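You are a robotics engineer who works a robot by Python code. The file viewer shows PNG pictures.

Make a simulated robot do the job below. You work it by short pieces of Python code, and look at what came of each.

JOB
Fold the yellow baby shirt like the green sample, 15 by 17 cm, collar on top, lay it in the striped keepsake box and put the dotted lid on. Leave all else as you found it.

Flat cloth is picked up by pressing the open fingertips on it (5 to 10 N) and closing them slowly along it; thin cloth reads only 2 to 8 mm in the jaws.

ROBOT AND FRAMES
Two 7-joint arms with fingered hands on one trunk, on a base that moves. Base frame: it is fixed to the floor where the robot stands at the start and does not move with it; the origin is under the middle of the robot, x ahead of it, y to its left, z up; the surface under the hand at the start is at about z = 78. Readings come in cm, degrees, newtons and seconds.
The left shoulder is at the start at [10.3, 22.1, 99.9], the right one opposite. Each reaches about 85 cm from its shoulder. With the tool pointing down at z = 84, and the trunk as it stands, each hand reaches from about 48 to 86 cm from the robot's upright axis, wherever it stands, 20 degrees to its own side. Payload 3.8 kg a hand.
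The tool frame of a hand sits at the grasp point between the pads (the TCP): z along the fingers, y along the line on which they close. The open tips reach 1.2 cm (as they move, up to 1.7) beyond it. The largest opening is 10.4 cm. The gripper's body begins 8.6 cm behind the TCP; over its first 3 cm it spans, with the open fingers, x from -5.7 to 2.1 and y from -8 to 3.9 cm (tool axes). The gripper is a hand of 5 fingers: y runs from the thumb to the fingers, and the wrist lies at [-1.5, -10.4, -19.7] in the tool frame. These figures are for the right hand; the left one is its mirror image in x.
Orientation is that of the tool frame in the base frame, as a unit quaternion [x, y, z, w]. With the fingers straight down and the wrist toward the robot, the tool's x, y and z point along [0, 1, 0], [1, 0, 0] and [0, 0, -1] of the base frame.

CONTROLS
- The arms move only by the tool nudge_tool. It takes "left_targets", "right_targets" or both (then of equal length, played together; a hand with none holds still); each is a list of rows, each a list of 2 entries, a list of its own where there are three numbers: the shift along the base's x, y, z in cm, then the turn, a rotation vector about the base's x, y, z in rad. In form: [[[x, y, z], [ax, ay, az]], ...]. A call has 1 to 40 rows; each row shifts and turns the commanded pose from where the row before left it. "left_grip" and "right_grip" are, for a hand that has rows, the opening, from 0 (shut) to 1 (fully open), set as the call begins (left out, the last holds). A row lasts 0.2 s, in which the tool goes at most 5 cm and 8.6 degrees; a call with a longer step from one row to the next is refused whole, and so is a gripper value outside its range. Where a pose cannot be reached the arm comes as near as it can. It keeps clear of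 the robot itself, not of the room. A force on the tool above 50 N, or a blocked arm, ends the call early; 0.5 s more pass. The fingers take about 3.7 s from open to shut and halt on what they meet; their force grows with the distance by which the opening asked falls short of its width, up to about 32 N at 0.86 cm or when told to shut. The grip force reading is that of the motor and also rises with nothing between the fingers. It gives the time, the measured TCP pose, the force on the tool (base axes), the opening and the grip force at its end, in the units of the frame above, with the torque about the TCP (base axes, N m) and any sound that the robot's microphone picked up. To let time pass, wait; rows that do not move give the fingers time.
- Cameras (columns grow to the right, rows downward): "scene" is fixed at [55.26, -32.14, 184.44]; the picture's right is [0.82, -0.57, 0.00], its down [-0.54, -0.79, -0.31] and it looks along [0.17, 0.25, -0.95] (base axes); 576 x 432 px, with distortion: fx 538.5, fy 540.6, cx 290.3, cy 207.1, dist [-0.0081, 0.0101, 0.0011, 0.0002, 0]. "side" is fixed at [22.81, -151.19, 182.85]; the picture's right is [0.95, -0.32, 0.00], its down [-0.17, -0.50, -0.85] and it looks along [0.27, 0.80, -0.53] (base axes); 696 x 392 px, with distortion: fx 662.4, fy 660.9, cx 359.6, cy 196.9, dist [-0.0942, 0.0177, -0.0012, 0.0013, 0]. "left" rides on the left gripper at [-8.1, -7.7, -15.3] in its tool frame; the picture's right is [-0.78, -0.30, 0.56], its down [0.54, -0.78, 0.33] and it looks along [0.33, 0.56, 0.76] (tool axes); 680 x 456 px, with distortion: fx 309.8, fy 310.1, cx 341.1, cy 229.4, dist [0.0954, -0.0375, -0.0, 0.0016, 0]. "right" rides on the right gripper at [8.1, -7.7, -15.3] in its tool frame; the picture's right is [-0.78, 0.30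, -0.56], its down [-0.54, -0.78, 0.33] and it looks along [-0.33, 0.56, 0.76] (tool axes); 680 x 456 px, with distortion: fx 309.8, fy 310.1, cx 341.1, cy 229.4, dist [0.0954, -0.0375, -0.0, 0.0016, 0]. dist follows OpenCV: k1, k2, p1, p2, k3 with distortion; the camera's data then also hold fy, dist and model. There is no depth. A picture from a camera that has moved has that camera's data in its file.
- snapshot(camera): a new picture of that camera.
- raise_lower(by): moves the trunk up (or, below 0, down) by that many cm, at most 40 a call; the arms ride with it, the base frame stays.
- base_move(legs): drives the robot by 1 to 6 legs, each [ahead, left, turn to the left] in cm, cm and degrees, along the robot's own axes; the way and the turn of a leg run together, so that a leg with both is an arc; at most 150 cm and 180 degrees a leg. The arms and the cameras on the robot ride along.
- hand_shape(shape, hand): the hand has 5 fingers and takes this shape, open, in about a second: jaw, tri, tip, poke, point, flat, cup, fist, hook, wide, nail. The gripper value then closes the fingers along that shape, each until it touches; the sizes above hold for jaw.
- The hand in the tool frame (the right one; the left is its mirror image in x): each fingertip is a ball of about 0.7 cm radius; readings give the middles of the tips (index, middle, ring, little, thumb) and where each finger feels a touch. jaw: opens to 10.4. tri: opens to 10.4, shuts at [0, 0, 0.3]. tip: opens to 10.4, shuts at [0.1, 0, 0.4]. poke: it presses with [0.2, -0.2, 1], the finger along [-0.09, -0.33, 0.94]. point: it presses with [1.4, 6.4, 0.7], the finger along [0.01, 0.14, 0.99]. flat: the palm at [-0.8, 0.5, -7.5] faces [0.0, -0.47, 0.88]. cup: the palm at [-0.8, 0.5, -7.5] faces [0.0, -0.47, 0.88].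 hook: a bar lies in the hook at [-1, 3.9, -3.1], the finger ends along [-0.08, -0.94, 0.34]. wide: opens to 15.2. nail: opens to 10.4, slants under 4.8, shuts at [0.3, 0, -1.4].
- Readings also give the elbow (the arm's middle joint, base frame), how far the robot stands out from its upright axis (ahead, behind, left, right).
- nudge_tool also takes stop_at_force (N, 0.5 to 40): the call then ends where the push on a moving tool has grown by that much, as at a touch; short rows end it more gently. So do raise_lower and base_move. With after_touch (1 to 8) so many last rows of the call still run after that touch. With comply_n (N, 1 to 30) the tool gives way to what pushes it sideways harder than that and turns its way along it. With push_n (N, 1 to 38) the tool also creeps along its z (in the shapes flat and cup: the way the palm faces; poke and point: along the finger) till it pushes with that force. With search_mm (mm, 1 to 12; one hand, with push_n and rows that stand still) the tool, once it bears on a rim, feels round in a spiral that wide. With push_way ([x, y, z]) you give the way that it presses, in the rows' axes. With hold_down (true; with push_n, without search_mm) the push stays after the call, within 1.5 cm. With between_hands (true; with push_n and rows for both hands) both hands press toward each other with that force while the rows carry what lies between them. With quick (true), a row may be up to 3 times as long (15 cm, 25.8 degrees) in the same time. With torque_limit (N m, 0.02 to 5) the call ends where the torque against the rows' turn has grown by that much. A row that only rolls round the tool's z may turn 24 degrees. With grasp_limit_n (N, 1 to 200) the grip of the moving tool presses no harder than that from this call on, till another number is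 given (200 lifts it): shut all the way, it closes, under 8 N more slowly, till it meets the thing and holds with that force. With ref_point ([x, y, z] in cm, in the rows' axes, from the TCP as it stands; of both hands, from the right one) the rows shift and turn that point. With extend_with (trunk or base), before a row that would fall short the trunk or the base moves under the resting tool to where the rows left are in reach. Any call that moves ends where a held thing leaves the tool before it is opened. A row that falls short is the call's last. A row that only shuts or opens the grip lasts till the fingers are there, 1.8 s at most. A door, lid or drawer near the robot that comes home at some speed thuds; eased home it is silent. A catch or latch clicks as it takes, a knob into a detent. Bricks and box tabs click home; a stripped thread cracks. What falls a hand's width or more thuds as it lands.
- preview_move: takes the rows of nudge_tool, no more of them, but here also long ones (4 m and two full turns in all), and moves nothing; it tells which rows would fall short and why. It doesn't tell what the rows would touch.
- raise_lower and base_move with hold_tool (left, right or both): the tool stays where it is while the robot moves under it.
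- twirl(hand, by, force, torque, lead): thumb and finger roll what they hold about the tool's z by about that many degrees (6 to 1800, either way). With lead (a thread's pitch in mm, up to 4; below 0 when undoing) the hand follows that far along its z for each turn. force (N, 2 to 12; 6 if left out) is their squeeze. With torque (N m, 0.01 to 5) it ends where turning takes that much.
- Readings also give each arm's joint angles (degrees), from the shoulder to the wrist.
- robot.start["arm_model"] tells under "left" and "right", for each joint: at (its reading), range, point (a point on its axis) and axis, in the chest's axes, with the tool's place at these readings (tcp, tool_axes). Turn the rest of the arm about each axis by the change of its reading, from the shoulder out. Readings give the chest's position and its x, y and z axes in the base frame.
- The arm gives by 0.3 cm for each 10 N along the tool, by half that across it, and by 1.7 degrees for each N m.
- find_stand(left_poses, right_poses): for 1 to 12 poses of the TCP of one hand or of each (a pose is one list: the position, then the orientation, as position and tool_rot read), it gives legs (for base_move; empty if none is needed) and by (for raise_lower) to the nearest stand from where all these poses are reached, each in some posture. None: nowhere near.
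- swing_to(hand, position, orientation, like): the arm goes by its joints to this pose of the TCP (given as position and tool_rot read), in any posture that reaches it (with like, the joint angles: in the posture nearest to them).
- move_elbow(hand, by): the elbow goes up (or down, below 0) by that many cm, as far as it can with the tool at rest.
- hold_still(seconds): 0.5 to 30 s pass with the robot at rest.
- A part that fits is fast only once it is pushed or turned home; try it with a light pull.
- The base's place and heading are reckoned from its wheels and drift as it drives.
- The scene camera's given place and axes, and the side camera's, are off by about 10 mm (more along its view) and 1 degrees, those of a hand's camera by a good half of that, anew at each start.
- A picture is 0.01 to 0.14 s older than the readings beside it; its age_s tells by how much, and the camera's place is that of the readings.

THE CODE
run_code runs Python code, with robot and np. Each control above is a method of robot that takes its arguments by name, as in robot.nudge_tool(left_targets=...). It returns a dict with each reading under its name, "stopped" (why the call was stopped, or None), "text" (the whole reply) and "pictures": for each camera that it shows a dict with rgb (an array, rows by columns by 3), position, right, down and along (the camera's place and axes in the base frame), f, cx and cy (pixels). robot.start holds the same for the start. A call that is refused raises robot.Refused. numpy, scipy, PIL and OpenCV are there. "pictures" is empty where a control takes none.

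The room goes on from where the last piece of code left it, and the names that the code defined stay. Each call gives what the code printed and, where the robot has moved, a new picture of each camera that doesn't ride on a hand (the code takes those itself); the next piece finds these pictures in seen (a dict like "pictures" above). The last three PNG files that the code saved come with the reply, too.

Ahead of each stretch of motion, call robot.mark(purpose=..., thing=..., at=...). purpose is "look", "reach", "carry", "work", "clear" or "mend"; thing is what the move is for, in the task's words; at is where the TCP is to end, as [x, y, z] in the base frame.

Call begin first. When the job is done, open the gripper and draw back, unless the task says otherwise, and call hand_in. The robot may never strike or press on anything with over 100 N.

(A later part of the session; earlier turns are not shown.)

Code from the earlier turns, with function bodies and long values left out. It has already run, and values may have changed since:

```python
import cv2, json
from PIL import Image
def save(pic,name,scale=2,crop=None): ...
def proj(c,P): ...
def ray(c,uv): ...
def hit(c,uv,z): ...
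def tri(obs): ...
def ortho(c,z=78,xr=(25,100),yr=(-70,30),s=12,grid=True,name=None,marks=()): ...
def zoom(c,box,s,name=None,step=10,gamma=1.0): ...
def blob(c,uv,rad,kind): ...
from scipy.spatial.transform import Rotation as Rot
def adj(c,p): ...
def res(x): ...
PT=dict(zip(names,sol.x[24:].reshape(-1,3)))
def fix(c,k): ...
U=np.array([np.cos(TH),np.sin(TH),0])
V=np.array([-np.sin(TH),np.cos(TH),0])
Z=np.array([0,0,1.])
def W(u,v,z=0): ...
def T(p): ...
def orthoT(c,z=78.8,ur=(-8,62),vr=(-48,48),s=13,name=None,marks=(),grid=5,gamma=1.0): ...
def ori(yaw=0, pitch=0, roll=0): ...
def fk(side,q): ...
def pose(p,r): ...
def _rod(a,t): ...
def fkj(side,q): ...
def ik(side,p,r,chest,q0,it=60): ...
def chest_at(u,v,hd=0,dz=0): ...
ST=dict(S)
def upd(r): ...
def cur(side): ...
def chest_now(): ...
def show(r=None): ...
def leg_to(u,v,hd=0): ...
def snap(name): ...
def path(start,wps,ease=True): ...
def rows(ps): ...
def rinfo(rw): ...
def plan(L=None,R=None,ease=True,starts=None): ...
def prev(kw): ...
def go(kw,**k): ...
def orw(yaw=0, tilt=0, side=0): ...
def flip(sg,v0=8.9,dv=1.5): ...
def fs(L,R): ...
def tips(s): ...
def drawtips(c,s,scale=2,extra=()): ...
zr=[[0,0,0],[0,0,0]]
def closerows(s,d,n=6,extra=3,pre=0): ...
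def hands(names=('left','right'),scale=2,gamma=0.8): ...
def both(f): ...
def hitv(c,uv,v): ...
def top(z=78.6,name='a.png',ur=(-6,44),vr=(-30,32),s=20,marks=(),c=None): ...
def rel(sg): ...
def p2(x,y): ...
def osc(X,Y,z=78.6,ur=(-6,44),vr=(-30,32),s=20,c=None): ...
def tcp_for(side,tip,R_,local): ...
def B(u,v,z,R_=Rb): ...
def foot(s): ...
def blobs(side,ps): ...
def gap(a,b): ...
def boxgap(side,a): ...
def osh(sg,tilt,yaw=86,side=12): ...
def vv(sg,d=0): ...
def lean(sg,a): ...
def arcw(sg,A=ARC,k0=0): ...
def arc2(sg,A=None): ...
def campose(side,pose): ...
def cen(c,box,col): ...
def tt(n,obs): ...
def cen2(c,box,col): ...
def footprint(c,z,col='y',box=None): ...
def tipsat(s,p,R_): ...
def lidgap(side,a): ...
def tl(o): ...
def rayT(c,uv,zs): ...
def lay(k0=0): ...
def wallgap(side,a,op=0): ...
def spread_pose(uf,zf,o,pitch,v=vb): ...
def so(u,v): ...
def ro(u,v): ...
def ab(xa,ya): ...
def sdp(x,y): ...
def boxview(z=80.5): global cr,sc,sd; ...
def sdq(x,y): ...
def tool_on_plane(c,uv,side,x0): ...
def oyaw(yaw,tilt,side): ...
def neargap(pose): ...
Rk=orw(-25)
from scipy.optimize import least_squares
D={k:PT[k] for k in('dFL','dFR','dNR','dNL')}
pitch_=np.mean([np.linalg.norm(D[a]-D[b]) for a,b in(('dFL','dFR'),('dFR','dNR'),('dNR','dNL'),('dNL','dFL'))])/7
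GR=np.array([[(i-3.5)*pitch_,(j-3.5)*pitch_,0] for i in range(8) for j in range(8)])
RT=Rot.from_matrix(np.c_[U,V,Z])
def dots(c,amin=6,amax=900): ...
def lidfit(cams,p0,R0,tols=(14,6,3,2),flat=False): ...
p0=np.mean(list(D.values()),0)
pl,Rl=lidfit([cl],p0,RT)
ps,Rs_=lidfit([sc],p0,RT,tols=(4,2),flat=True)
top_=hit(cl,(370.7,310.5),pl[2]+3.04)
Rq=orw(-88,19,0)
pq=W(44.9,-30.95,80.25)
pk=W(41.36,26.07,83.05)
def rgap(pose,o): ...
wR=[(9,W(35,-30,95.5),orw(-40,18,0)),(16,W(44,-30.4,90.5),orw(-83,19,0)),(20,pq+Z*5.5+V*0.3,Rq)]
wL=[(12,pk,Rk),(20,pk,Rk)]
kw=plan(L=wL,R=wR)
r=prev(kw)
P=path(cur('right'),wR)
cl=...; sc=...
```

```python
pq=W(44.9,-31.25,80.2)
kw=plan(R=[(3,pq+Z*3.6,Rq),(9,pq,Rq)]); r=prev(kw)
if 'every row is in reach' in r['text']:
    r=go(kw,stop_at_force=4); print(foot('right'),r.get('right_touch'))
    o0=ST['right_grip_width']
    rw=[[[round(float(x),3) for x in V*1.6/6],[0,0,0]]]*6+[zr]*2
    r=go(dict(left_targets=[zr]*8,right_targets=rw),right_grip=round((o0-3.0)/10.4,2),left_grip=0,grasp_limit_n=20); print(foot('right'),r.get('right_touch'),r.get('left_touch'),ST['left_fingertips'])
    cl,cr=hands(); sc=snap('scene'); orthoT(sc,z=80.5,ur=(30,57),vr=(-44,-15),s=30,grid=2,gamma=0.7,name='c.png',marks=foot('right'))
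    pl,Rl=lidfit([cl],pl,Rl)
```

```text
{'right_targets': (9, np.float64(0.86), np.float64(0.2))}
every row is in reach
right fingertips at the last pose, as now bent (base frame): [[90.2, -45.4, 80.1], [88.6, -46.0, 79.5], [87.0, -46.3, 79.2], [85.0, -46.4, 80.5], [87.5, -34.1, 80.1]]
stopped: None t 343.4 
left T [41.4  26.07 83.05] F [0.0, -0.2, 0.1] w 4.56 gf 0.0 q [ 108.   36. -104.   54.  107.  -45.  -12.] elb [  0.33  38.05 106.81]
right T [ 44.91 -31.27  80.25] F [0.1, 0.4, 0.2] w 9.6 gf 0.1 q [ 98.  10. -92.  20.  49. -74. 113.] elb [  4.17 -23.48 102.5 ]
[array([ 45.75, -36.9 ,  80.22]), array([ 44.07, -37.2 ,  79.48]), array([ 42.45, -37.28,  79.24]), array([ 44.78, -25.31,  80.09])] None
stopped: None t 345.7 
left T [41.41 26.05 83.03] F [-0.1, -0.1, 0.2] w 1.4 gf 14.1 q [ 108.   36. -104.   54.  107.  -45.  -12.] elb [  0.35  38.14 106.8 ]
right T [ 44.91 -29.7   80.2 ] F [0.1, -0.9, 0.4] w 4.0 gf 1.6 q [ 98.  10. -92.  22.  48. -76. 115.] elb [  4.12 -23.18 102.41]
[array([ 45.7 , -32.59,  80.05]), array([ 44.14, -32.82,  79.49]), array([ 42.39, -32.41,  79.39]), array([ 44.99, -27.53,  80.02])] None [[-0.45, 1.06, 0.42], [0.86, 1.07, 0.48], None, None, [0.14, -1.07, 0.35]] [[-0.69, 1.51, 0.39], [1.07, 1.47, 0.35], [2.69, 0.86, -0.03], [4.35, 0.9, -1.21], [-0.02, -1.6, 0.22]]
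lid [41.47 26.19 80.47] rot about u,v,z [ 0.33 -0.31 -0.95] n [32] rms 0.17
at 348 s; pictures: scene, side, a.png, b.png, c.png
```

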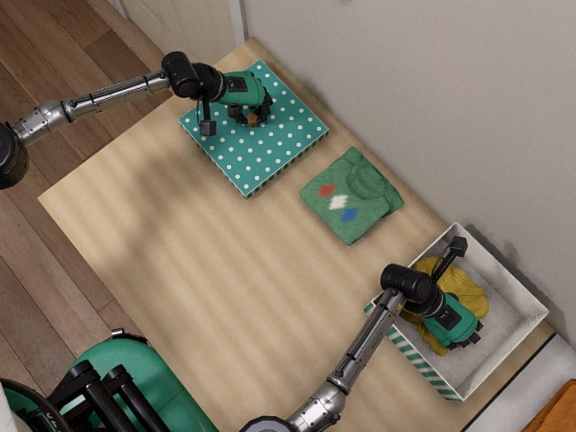

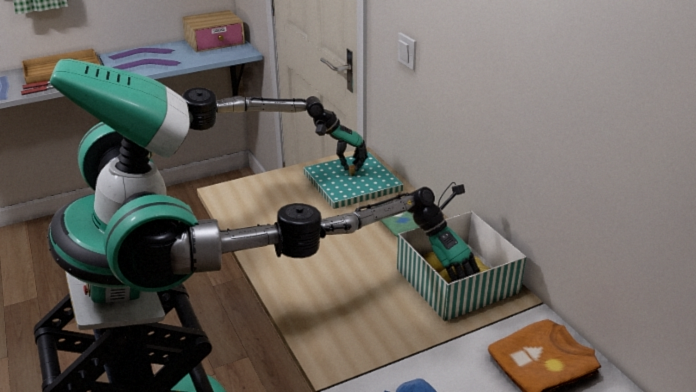

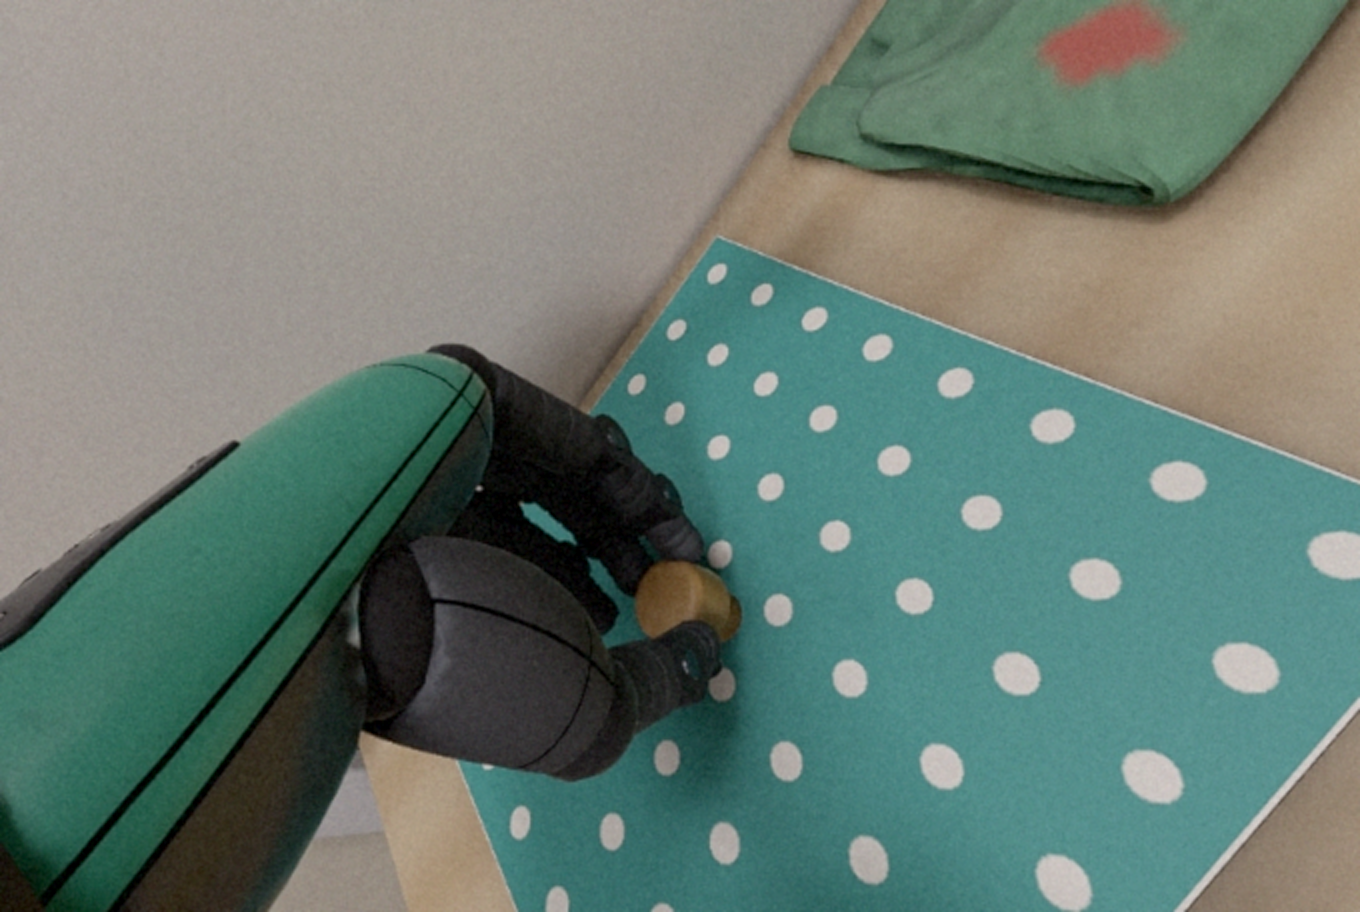

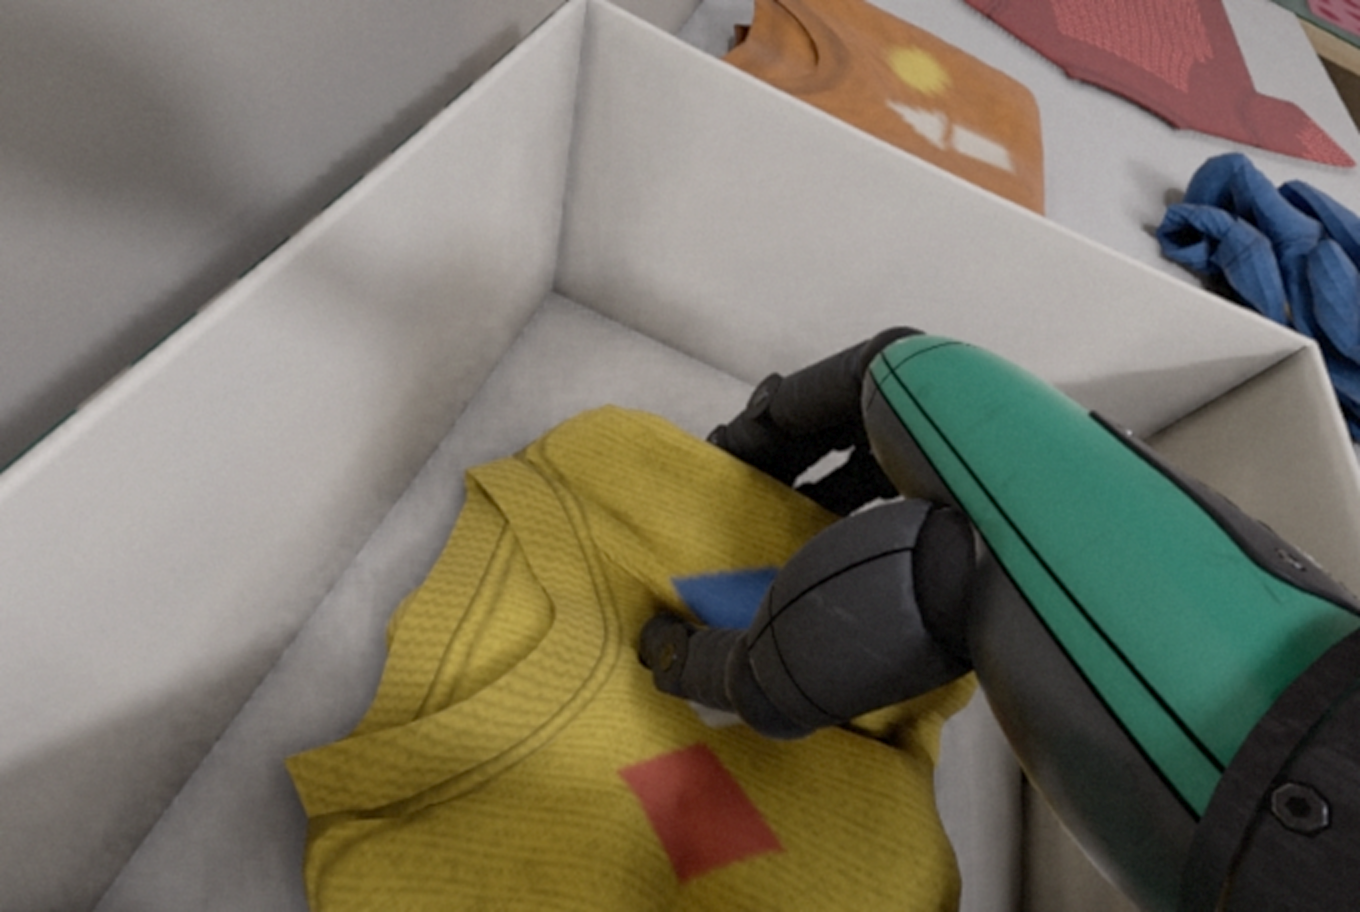

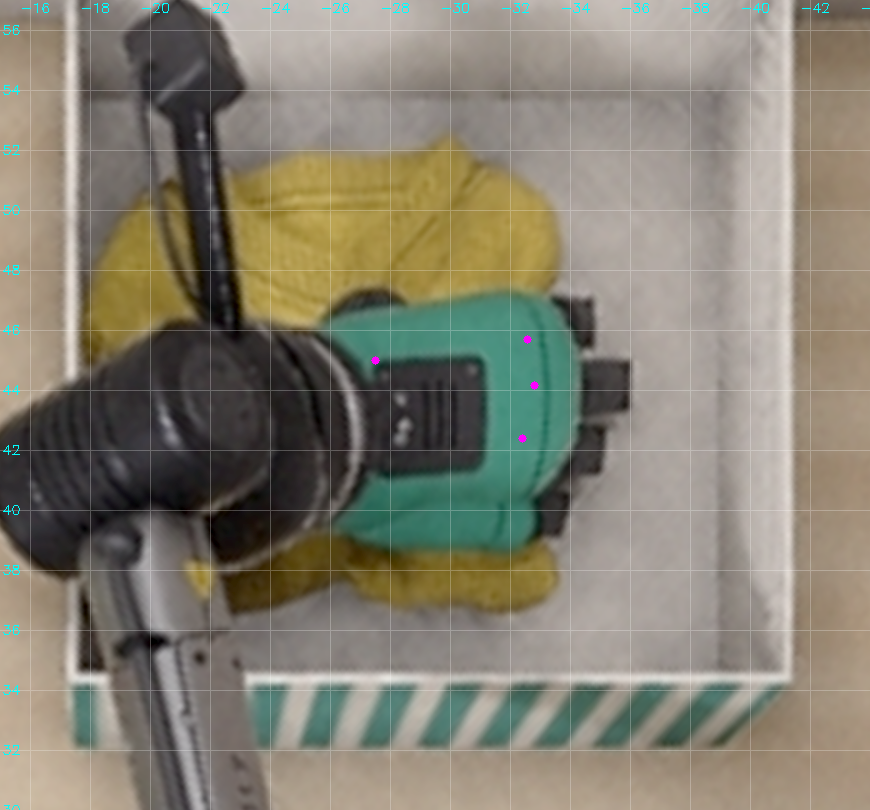

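```python
p0_=T(cur('right')[0])
wR=[(4,W(44.9,p0_[1]-1.0,81.2),Rq),(9,W(44.7,p0_[1]-1.2,86.5),Rq),(14,W(42,-31.5,94),orw(-72,19,0)),(28,W(22,-27,96.5),orw(10,15))]
kw=plan(R=wR); r=prev(kw); P=path(cur('right'),wR)
print([rgap(x,6.2) for x in P][:14],np.min([wallgap('right',x,6.2) for x in P],0))
if 'every row is in reach' in r['text'] and rinfo(kw['right_targets'])[2]<8.6 and np.min([wallgap('right',x,6.2) for x in P])>1:
    robot.mark(purpose='clear',thing='yellow baby shirt in the box',at=[float(x) for x in wR[-1][1]])
    r=go(kw,right_grip=0.6,grasp_limit_n=200); print(r.get('left_touch'),ST['left_fingertips'])
    sc=snap('scene'); orthoT(sc,z=80.7,ur=(30,57),vr=(-42,-15),s=30,grid=2,gamma=0.7,name='a.png'); print(footprint(sc,80.7,box=(380,240,500,370)))
    sd=snap('side'); zoom(sd,(390,200,540,300),8,'c.png',gamma=0.7); cr=snap('right'); zoom(cr,(0,0,680,456),2,'b.png',step=0,gamma=0.7)
```

```text
{'right_targets': (28, np.float64(2.04), np.float64(8.0))}
every row is in reach
right fingertips at the last pose, as now bent (base frame): [[67.4, -37.8, 96.7], [68.1, -39.4, 96.8], [68.0, -41.1, 97.2], [68.4, -42.6, 98.4], [63.4, -39.8, 95.7]]
[2.9, 2.7, 2.4, 2.1, 1.9, 1.8, 1.8, 1.8, 1.7, 1.7, 1.5, 9, 9, 9] [2.4 7.5 3.4 2.9]
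stopped: None t 358.6 
left T [41.41 26.05 83.03] F [-0.1, -0.1, 0.2] w 1.4 gf 14.3 q [ 108.   36. -104.   54.  107.  -45.  -12.] elb [  0.35  38.14 106.8 ]
right T [ 21.97 -27.02  96.52] F [0.2, 0.0, -0.1] w 6.26 gf 0.1 q [123.  83. -96. 125.  67. -57.  39.] elb [-18.75 -49.8  107.71]
[[-0.29, 1.12, 0.42], [0.91, 1.01, 0.39], None, None, [0.19, -1.14, 0.26]] [[-0.6, 1.34, 0.41], [1.16, 1.38, 0.45], [2.69, 0.86, -0.03], [4.35, 0.9, -1.21], [0.01, -1.61, 0.35]]
{'centre': array([ 44.2, -26.4]), 'size': array([16. , 16.9]), 'ang': 0.6, 'area': 225.0, 'u': (np.float32(36.2), np.float32(52.1)), 'v': (np.float32(-34.7), np.float32(-18.0))}
at 359 s; pictures: scene, side, a.png, c.png, b.png
```

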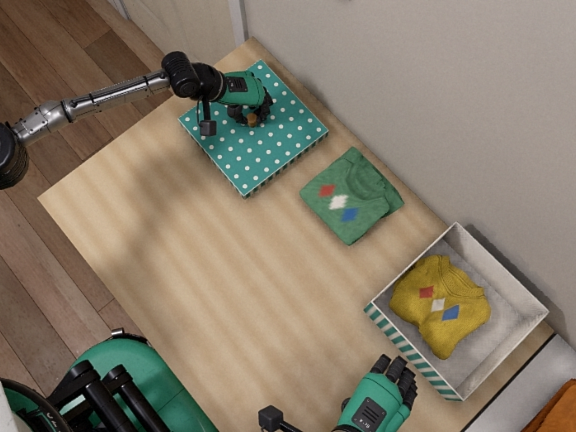

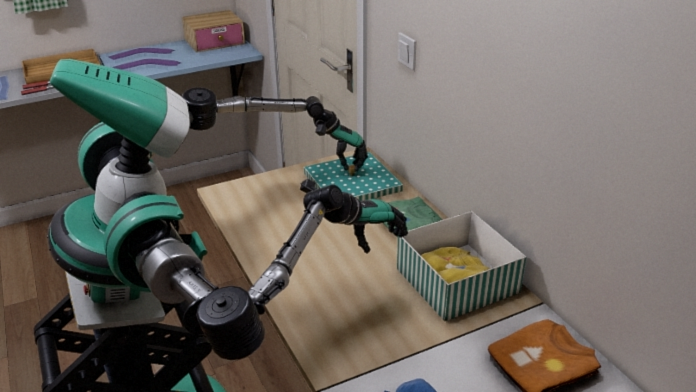

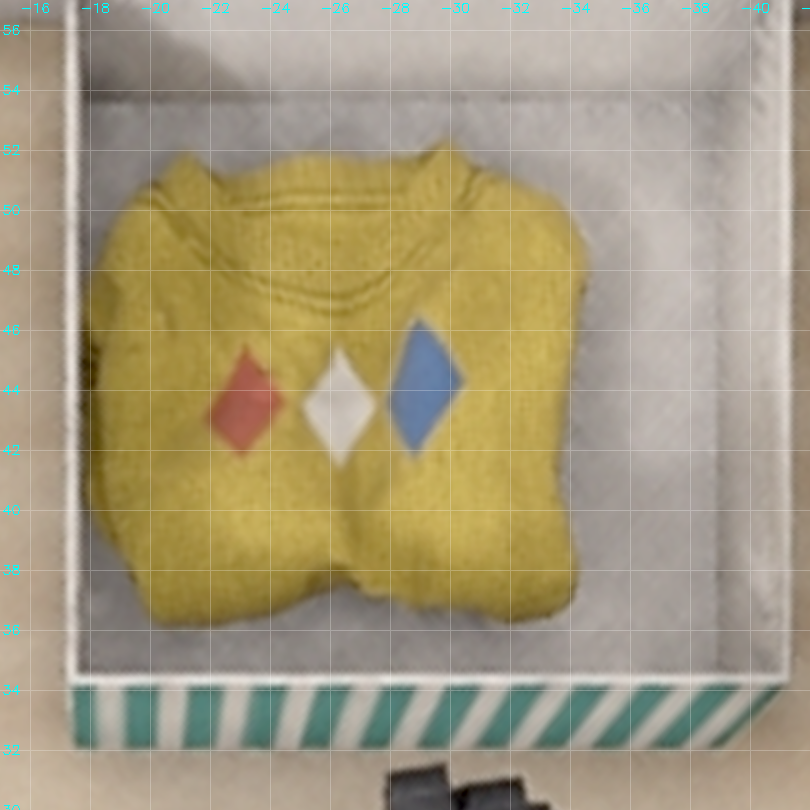

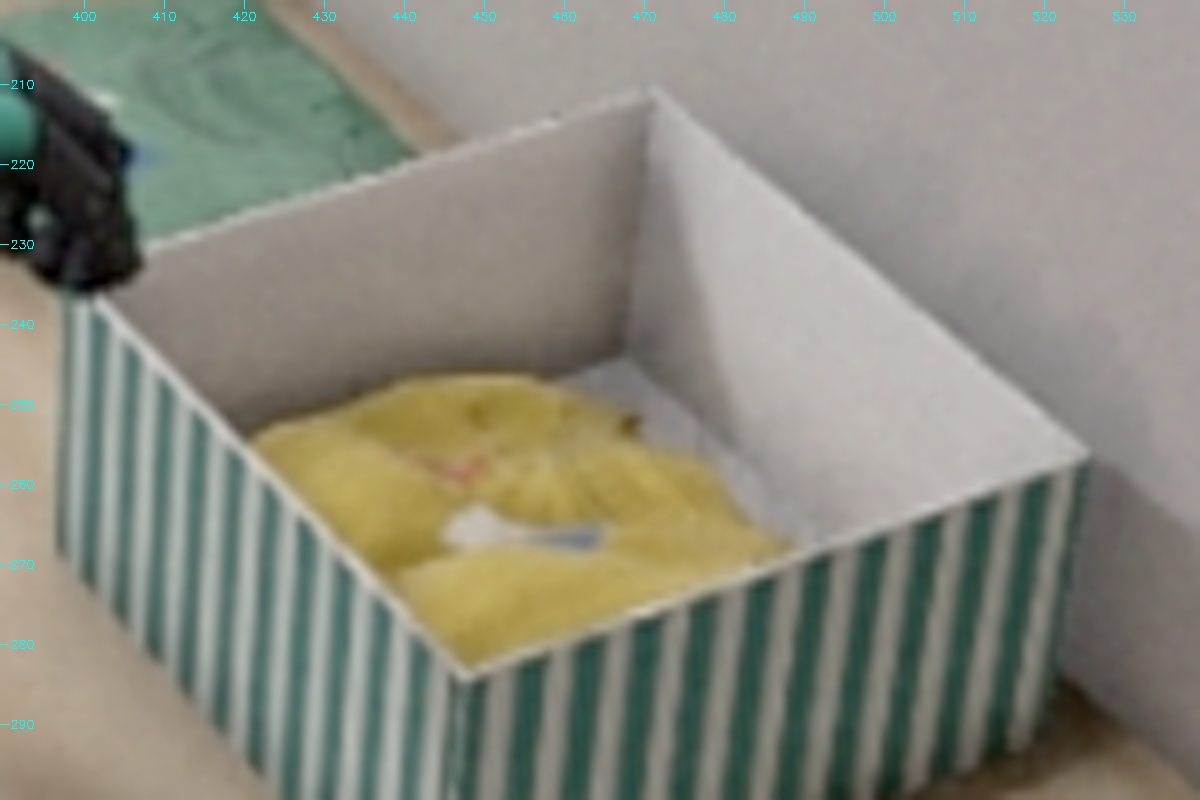

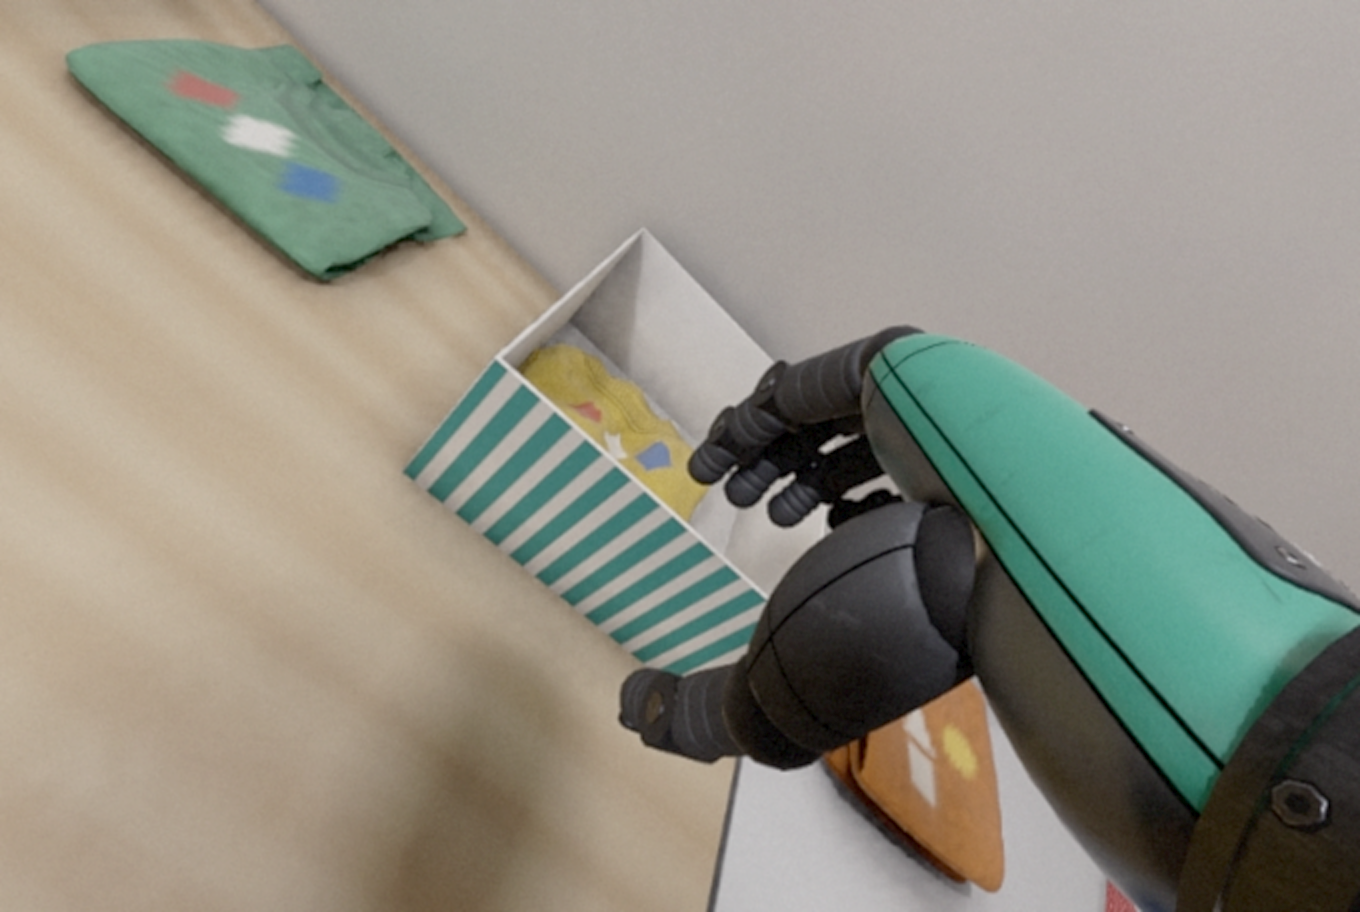

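```python
zoom(cr,(245,160,365,270),9,'a.png',step=10,gamma=0.8); zoom(sd,(415,235,500,290),14,'b.png',step=5,gamma=0.8)
def so7(x,y): return proj(sc,W(57-y/30,-15-x/30,80.7))
for nm,px in(('blue hi',(419,317)),('blue lo',(415,457)),('blue R',(465,381)),('blue L',(388,400)),('white hi',(339,346)),('white lo',(340,466)),('red lo',(243,457))):
    print(nm,[np.round(proj(cr,hit(sc,so7(*px),z)),1).tolist() for z in(80,82,84,86)],[np.round(proj(sd,hit(sc,so7(*px),z)),1).tolist() for z in(80,82,84,86)])
for p in((420,570),(500,550),(600,558),(680,565),(330,440)): print(p,rayT(sd,sdq(*p),(82,83,84,85)))
```

```text
blue hi [[324.5, 225.4], [330.5, 220.2], [336.9, 214.6], [343.9, 208.5]] [[469.1, 272.2], [467.2, 266.1], [465.3, 260.0], [463.4, 253.8]]
blue lo [[313.8, 242.8], [320.1, 237.4], [326.9, 231.6], [334.3, 225.4]] [[453.1, 277.4], [451.4, 271.2], [449.6, 265.0], [447.9, 258.6]]
blue R [[327.5, 240.0], [333.7, 234.9], [340.4, 229.4], [347.6, 223.4]] [[465.5, 278.2], [463.7, 272.0], [461.8, 265.7], [459.9, 259.3]]
blue L [[313.6, 231.1], [319.7, 225.7], [326.4, 219.9], [333.5, 213.6]] [[457.4, 273.1], [455.7, 267.0], [453.9, 260.9], [452.1, 254.6]]
white hi [[309.7, 217.1], [315.6, 211.6], [322.0, 205.7], [328.9, 199.2]] [[459.7, 267.4], [458.0, 261.5], [456.2, 255.5], [454.4, 249.3]]
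white lo [[300.0, 232.4], [306.2, 226.7], [312.9, 220.6], [320.1, 214.0]] [[446.4, 272.1], [444.8, 266.0], [443.1, 259.9], [441.5, 253.7]]
red lo [[283.4, 215.7], [289.4, 209.7], [295.9, 203.2], [302.9, 196.1]] [[440.2, 264.6], [438.7, 258.8], [437.2, 252.8], [435.6, 246.8]]
(420, 570) [[39.5, -27.5, 82.0], [38.7, -28.5, 83.0], [38.0, -29.6, 84.0], [37.2, -30.6, 85.0]]
(500, 550) [[42.2, -27.8, 82.0], [41.4, -28.8, 83.0], [40.6, -29.9, 84.0], [39.9, -30.9, 85.0]]
(600, 558) [[44.7, -29.6, 82.0], [43.9, -30.6, 83.0], [43.1, -31.6, 84.0], [42.3, -32.6, 85.0]]
(680, 565) [[46.7, -31.0, 82.0], [45.9, -32.0, 83.0], [45.0, -33.0, 84.0], [44.2, -34.0, 85.0]]
(330, 440) [[40.6, -20.6, 82.0], [39.8, -21.7, 83.0], [39.1, -22.8, 84.0], [38.3, -23.9, 85.0]]
at 359 s; pictures: a.png, b.png
```

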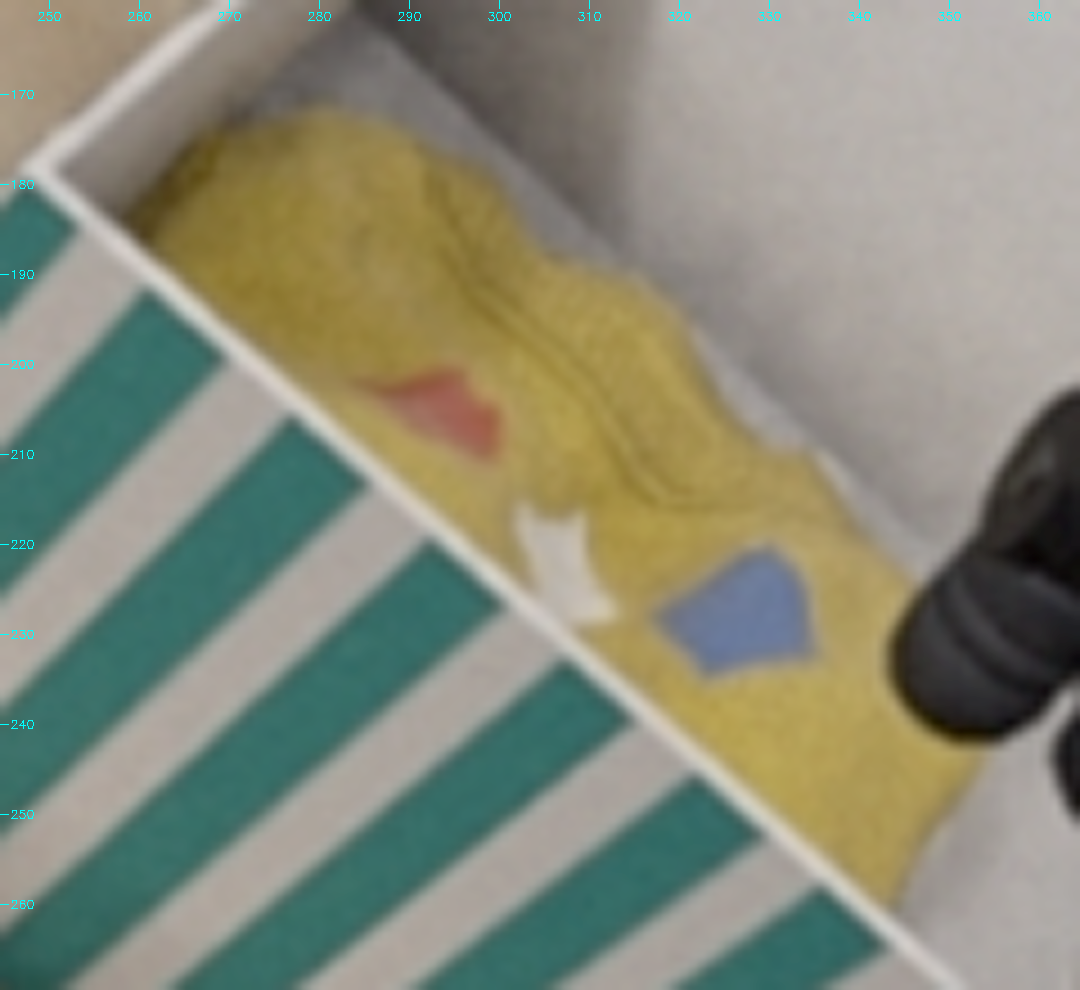

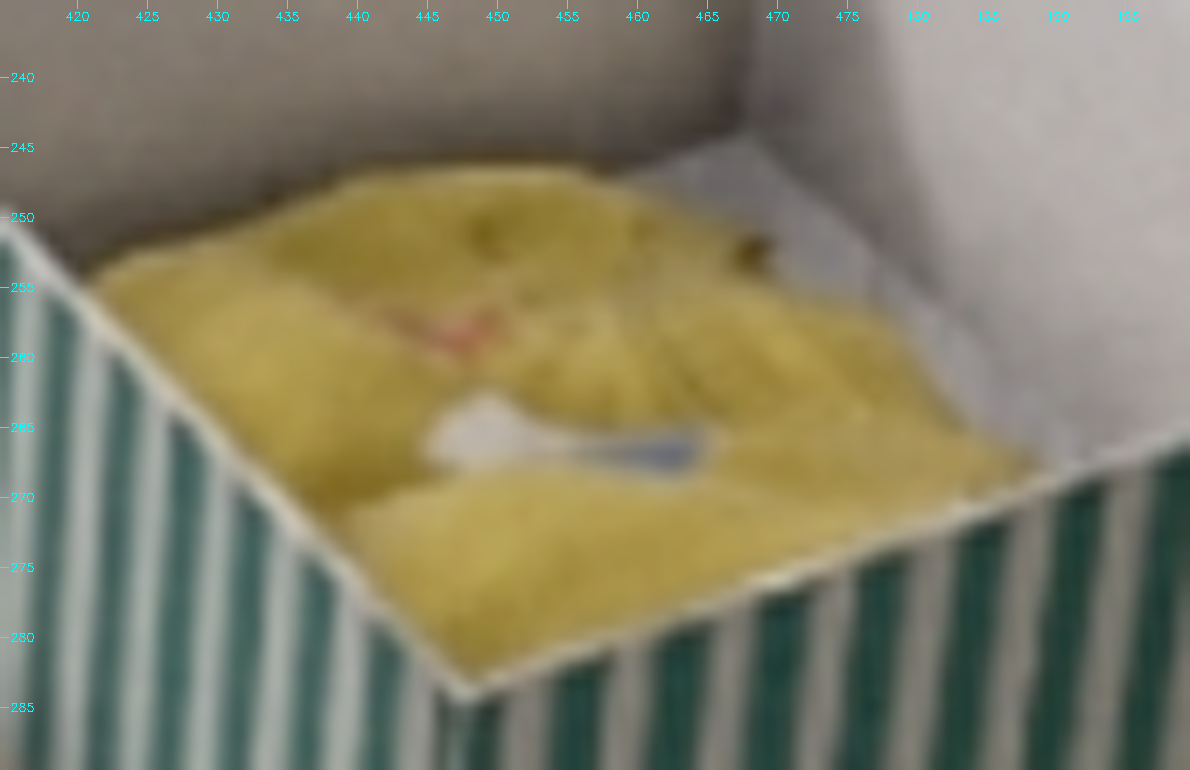

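```python
cl=snap('left'); zoom(cl,(0,0,680,456),2,'a.png',step=0,gamma=0.8)
pl,Rl=lidfit([cl],pl,Rl,tols=(25,14,6,3,2)); ps,Rs_=lidfit([sc],ps,Rs_,tols=(6,4,2))
Rp=orw(-70,3,0); pp=W(40.3,-27.2,80.5)
wR=[(10,W(34.5,-27.3,95),orw(-40,10,0)),(16,W(40.8,-27.2,88.5),orw(-68,4,0)),(23,pp,Rp)]
kw=plan(R=wR); r=prev(kw); P=path(cur('right'),wR)
print(np.min([wallgap('right',x,6.3) for x in P],0),[T(pp+Rp.apply(x)).round(1).tolist() for x in([0.6,3.85,0.4],[-1.1,3.85,0.4],[-2.8,3.9,0],[-4.3,3.9,-1.3],[0,-3.85,0.3],[-5.8,3,-6],[-5.8,-3,-10],[-4.5,-7,-12])])
```

```text
lid [41.44 26.22 80.47] rot about u,v,z [ 0.33 -0.33 -2.  ] n [32] rms 0.17
lid [41.77 26.41 80.58] rot about u,v,z [-0.18 -0.04 -1.91] n [43] rms 0.08
{'right_targets': (23, np.float64(1.8), np.float64(6.7))}
every row is in reach
right fingertips at the last pose, as now bent (base frame): [[85.7, -39.7, 80.2], [84.3, -40.5, 80.1], [82.8, -41.4, 80.3], [81.5, -42.3, 81.6], [81.5, -33.2, 80.1]]
[1.  9.4 2.  5.6] [[42.2, -30.6, 80.2], [40.6, -31.2, 80.1], [39.0, -31.8, 80.4], [37.5, -32.3, 81.7], [39.0, -23.6, 80.1], [35.6, -32.0, 86.3], [33.3, -26.4, 90.1], [33.1, -22.2, 92.1]]
at 359 s; pictures: scene, side, a.png
```

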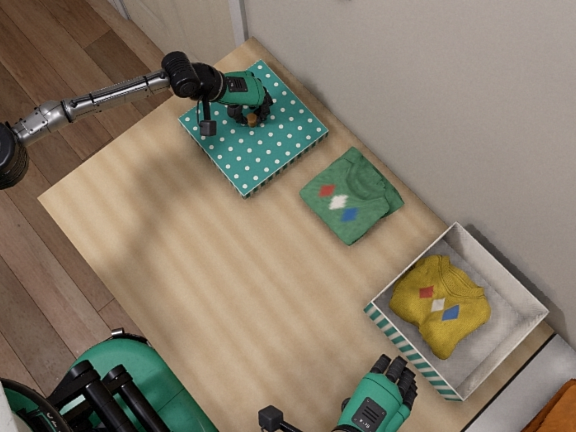

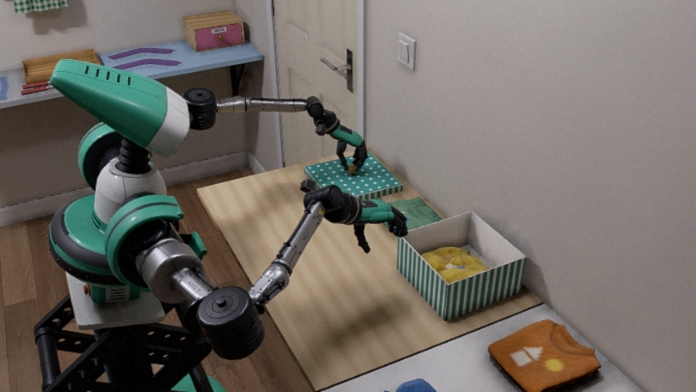

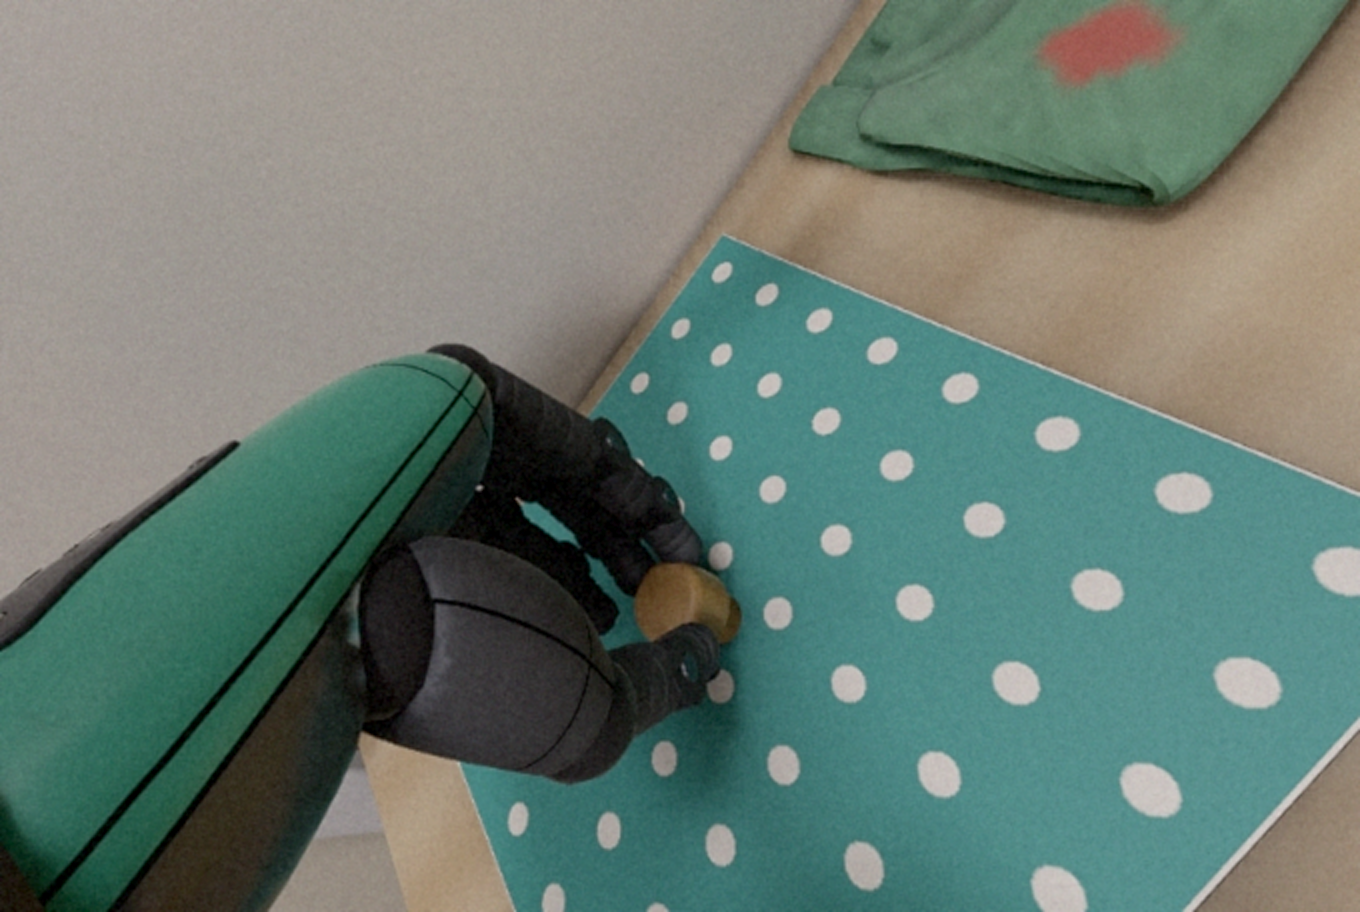

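```python
Rp=orw(-70,0,0); pp=W(40.8,-27.2,80.6)
wR=[(10,W(34.5,-27.3,95),orw(-40,9,0)),(16,W(41.2,-27.2,88),orw(-68,2,0)),(23,pp,Rp)]
kw=plan(R=wR); r=prev(kw); P=path(cur('right'),wR); g=np.min([wallgap('right',x,6.3) for x in P],0); print(g)
if 'every row is in reach' in r['text'] and g.min()>1:
    robot.mark(purpose='work',thing='pat the fold of the yellow baby shirt flat',at=[float(x) for x in pp])
    go(kw)
    r=go(dict(right_targets=[zr]*5),push_n=9,push_way=[0,0,-1]); print(foot('right'),r.get('right_touch'))
    wR=[(7,W(41.0,-27.2,87),Rp),(12,W(38.5,-27,94.5),orw(-58,6,0)),(26,W(20,-20,96.5),orw(10,15))]
    wL=[(6,cur('left')[0],cur('left')[1]),(12,W(40.9,25.8,86.5),Rk),(26,W(39.5,19,97.5),Rk)]
    kw=plan(L=wL,R=wR); r=prev(kw); g=np.min([wallgap('right',x,6.3) for x in path(cur('right'),wR)],0); print(g)
    if 'every row is in reach' in r['text'] and g.min()>0.8 and rinfo(kw['right_targets'])[2]<8.6:
        robot.mark(purpose='carry',thing='dotted lid',at=[float(x) for x in W(43.3,-28.6,91.8)])
        r=go(kw); print(r.get('left_touch'),ST['left_fingertips'])
        sc=snap('scene'); orthoT(sc,z=80.7,ur=(30,57),vr=(-42,-15),s=30,grid=2,gamma=0.7,name='a.png'); print(footprint(sc,80.7,box=(380,240,500,370)))
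        sd=snap('side'); zoom(sd,(390,200,540,300),8,'c.png',gamma=0.7); cl=snap('left'); zoom(cl,(0,0,680,456),2,'b.png',step=0,gamma=0.8)
```

```text
{'right_targets': (23, np.float64(1.95), np.float64(6.7))}
every row is in reach
right fingertips at the last pose, as now bent (base frame): [[86.2, -39.6, 80.2], [84.7, -40.4, 80.2], [83.3, -41.4, 80.5], [82.1, -42.2, 81.8], [82.0, -33.2, 80.3]]
[2.  8.3 2.  5.6]
stopped: None t 363.7 
left T [41.37 26.07 83.02] F [-0.2, -0.4, 0.4] w 1.46 gf 14.1 q [ 108.   36. -104.   54.  107.  -45.  -12.] elb [  0.34  38.07 106.81]
right T [ 40.77 -27.15  80.77] F [0.5, -0.2, 4.8] w 6.26 gf 0.0 q [102.  15. -98.  35.  59. -84.  94.] elb [  4.02 -25.9  104.29]
stopped: None t 365.3 
left T [41.33 26.09 83.05] F [-0.2, -0.4, 0.4] w 1.36 gf 13.7 q [ 108.   36. -104.   54.  107.  -45.  -12.] elb [  0.34  38.07 106.81]
right T [ 40.78 -27.17  80.57] F [0.6, -0.7, 7.8] w 6.3 gf 0.2 q [101.  15. -98.  34.  58. -83.  94.] elb [  4.04 -25.69 104.11]
[array([ 42.62, -30.55,  80.19]), array([ 41.01, -31.1 ,  80.15]), array([ 39.54, -31.76,  80.57]), array([ 39.45, -23.55,  80.26])] None
{'left_targets': (26, np.float64(1.26), np.float64(0.1)), 'right_targets': (26, np.float64(1.97), np.float64(6.7))}
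every row is in reach
left fingertips at the last pose, as now bent (base frame): [[76.9, 7.7, 97.1], [77.4, 9.6, 97.1], [77.4, 11.1, 97.5], [77.9, 12.6, 98.7], [74.2, 9.3, 97.2]]
right fingertips at the last pose, as now bent (base frame): [[65.7, -30.8, 96.7], [66.2, -32.4, 96.7], [66.7, -33.9, 97.2], [67.1, -35.4, 98.5], [58.8, -33.8, 94.8]]
[1.9 8.3 1.9 5.7]
stopped: None t 370.9 
left T [39.53 18.95 97.51] F [-0.4, -0.5, -1.6] w 1.28 gf 19.9 q [ 123.   33. -103.   60.  104.  -59.    1.] elb [  0.18  36.35 113.49]
right T [ 20.05 -20.02  96.13] F [0.3, -0.1, 0.2] w 6.3 gf 0.1 q [120.  76. -93. 132.  59. -64.  53.] elb [-15.27 -48.69 108.3 ]
[[-0.3, 1.08, 0.4], [0.94, 1.02, 0.35], None, None, [0.05, -0.99, 0.29]] [[-0.56, 1.35, 0.48], [1.17, 1.4, 0.32], [2.69, 0.86, -0.03], [4.35, 0.9, -1.21], [-0.01, -1.56, 0.27]]
{'centre': array([ 44.1, -26.6]), 'size': array([16.1, 17.5]), 'ang': 1.3, 'area': 237.0, 'u': (np.float32(36.0), np.float32(52.1)), 'v': (np.float32(-35.2), np.float32(-18.0))}
at 371 s; pictures: scene, side, a.png, c.png, b.png
```

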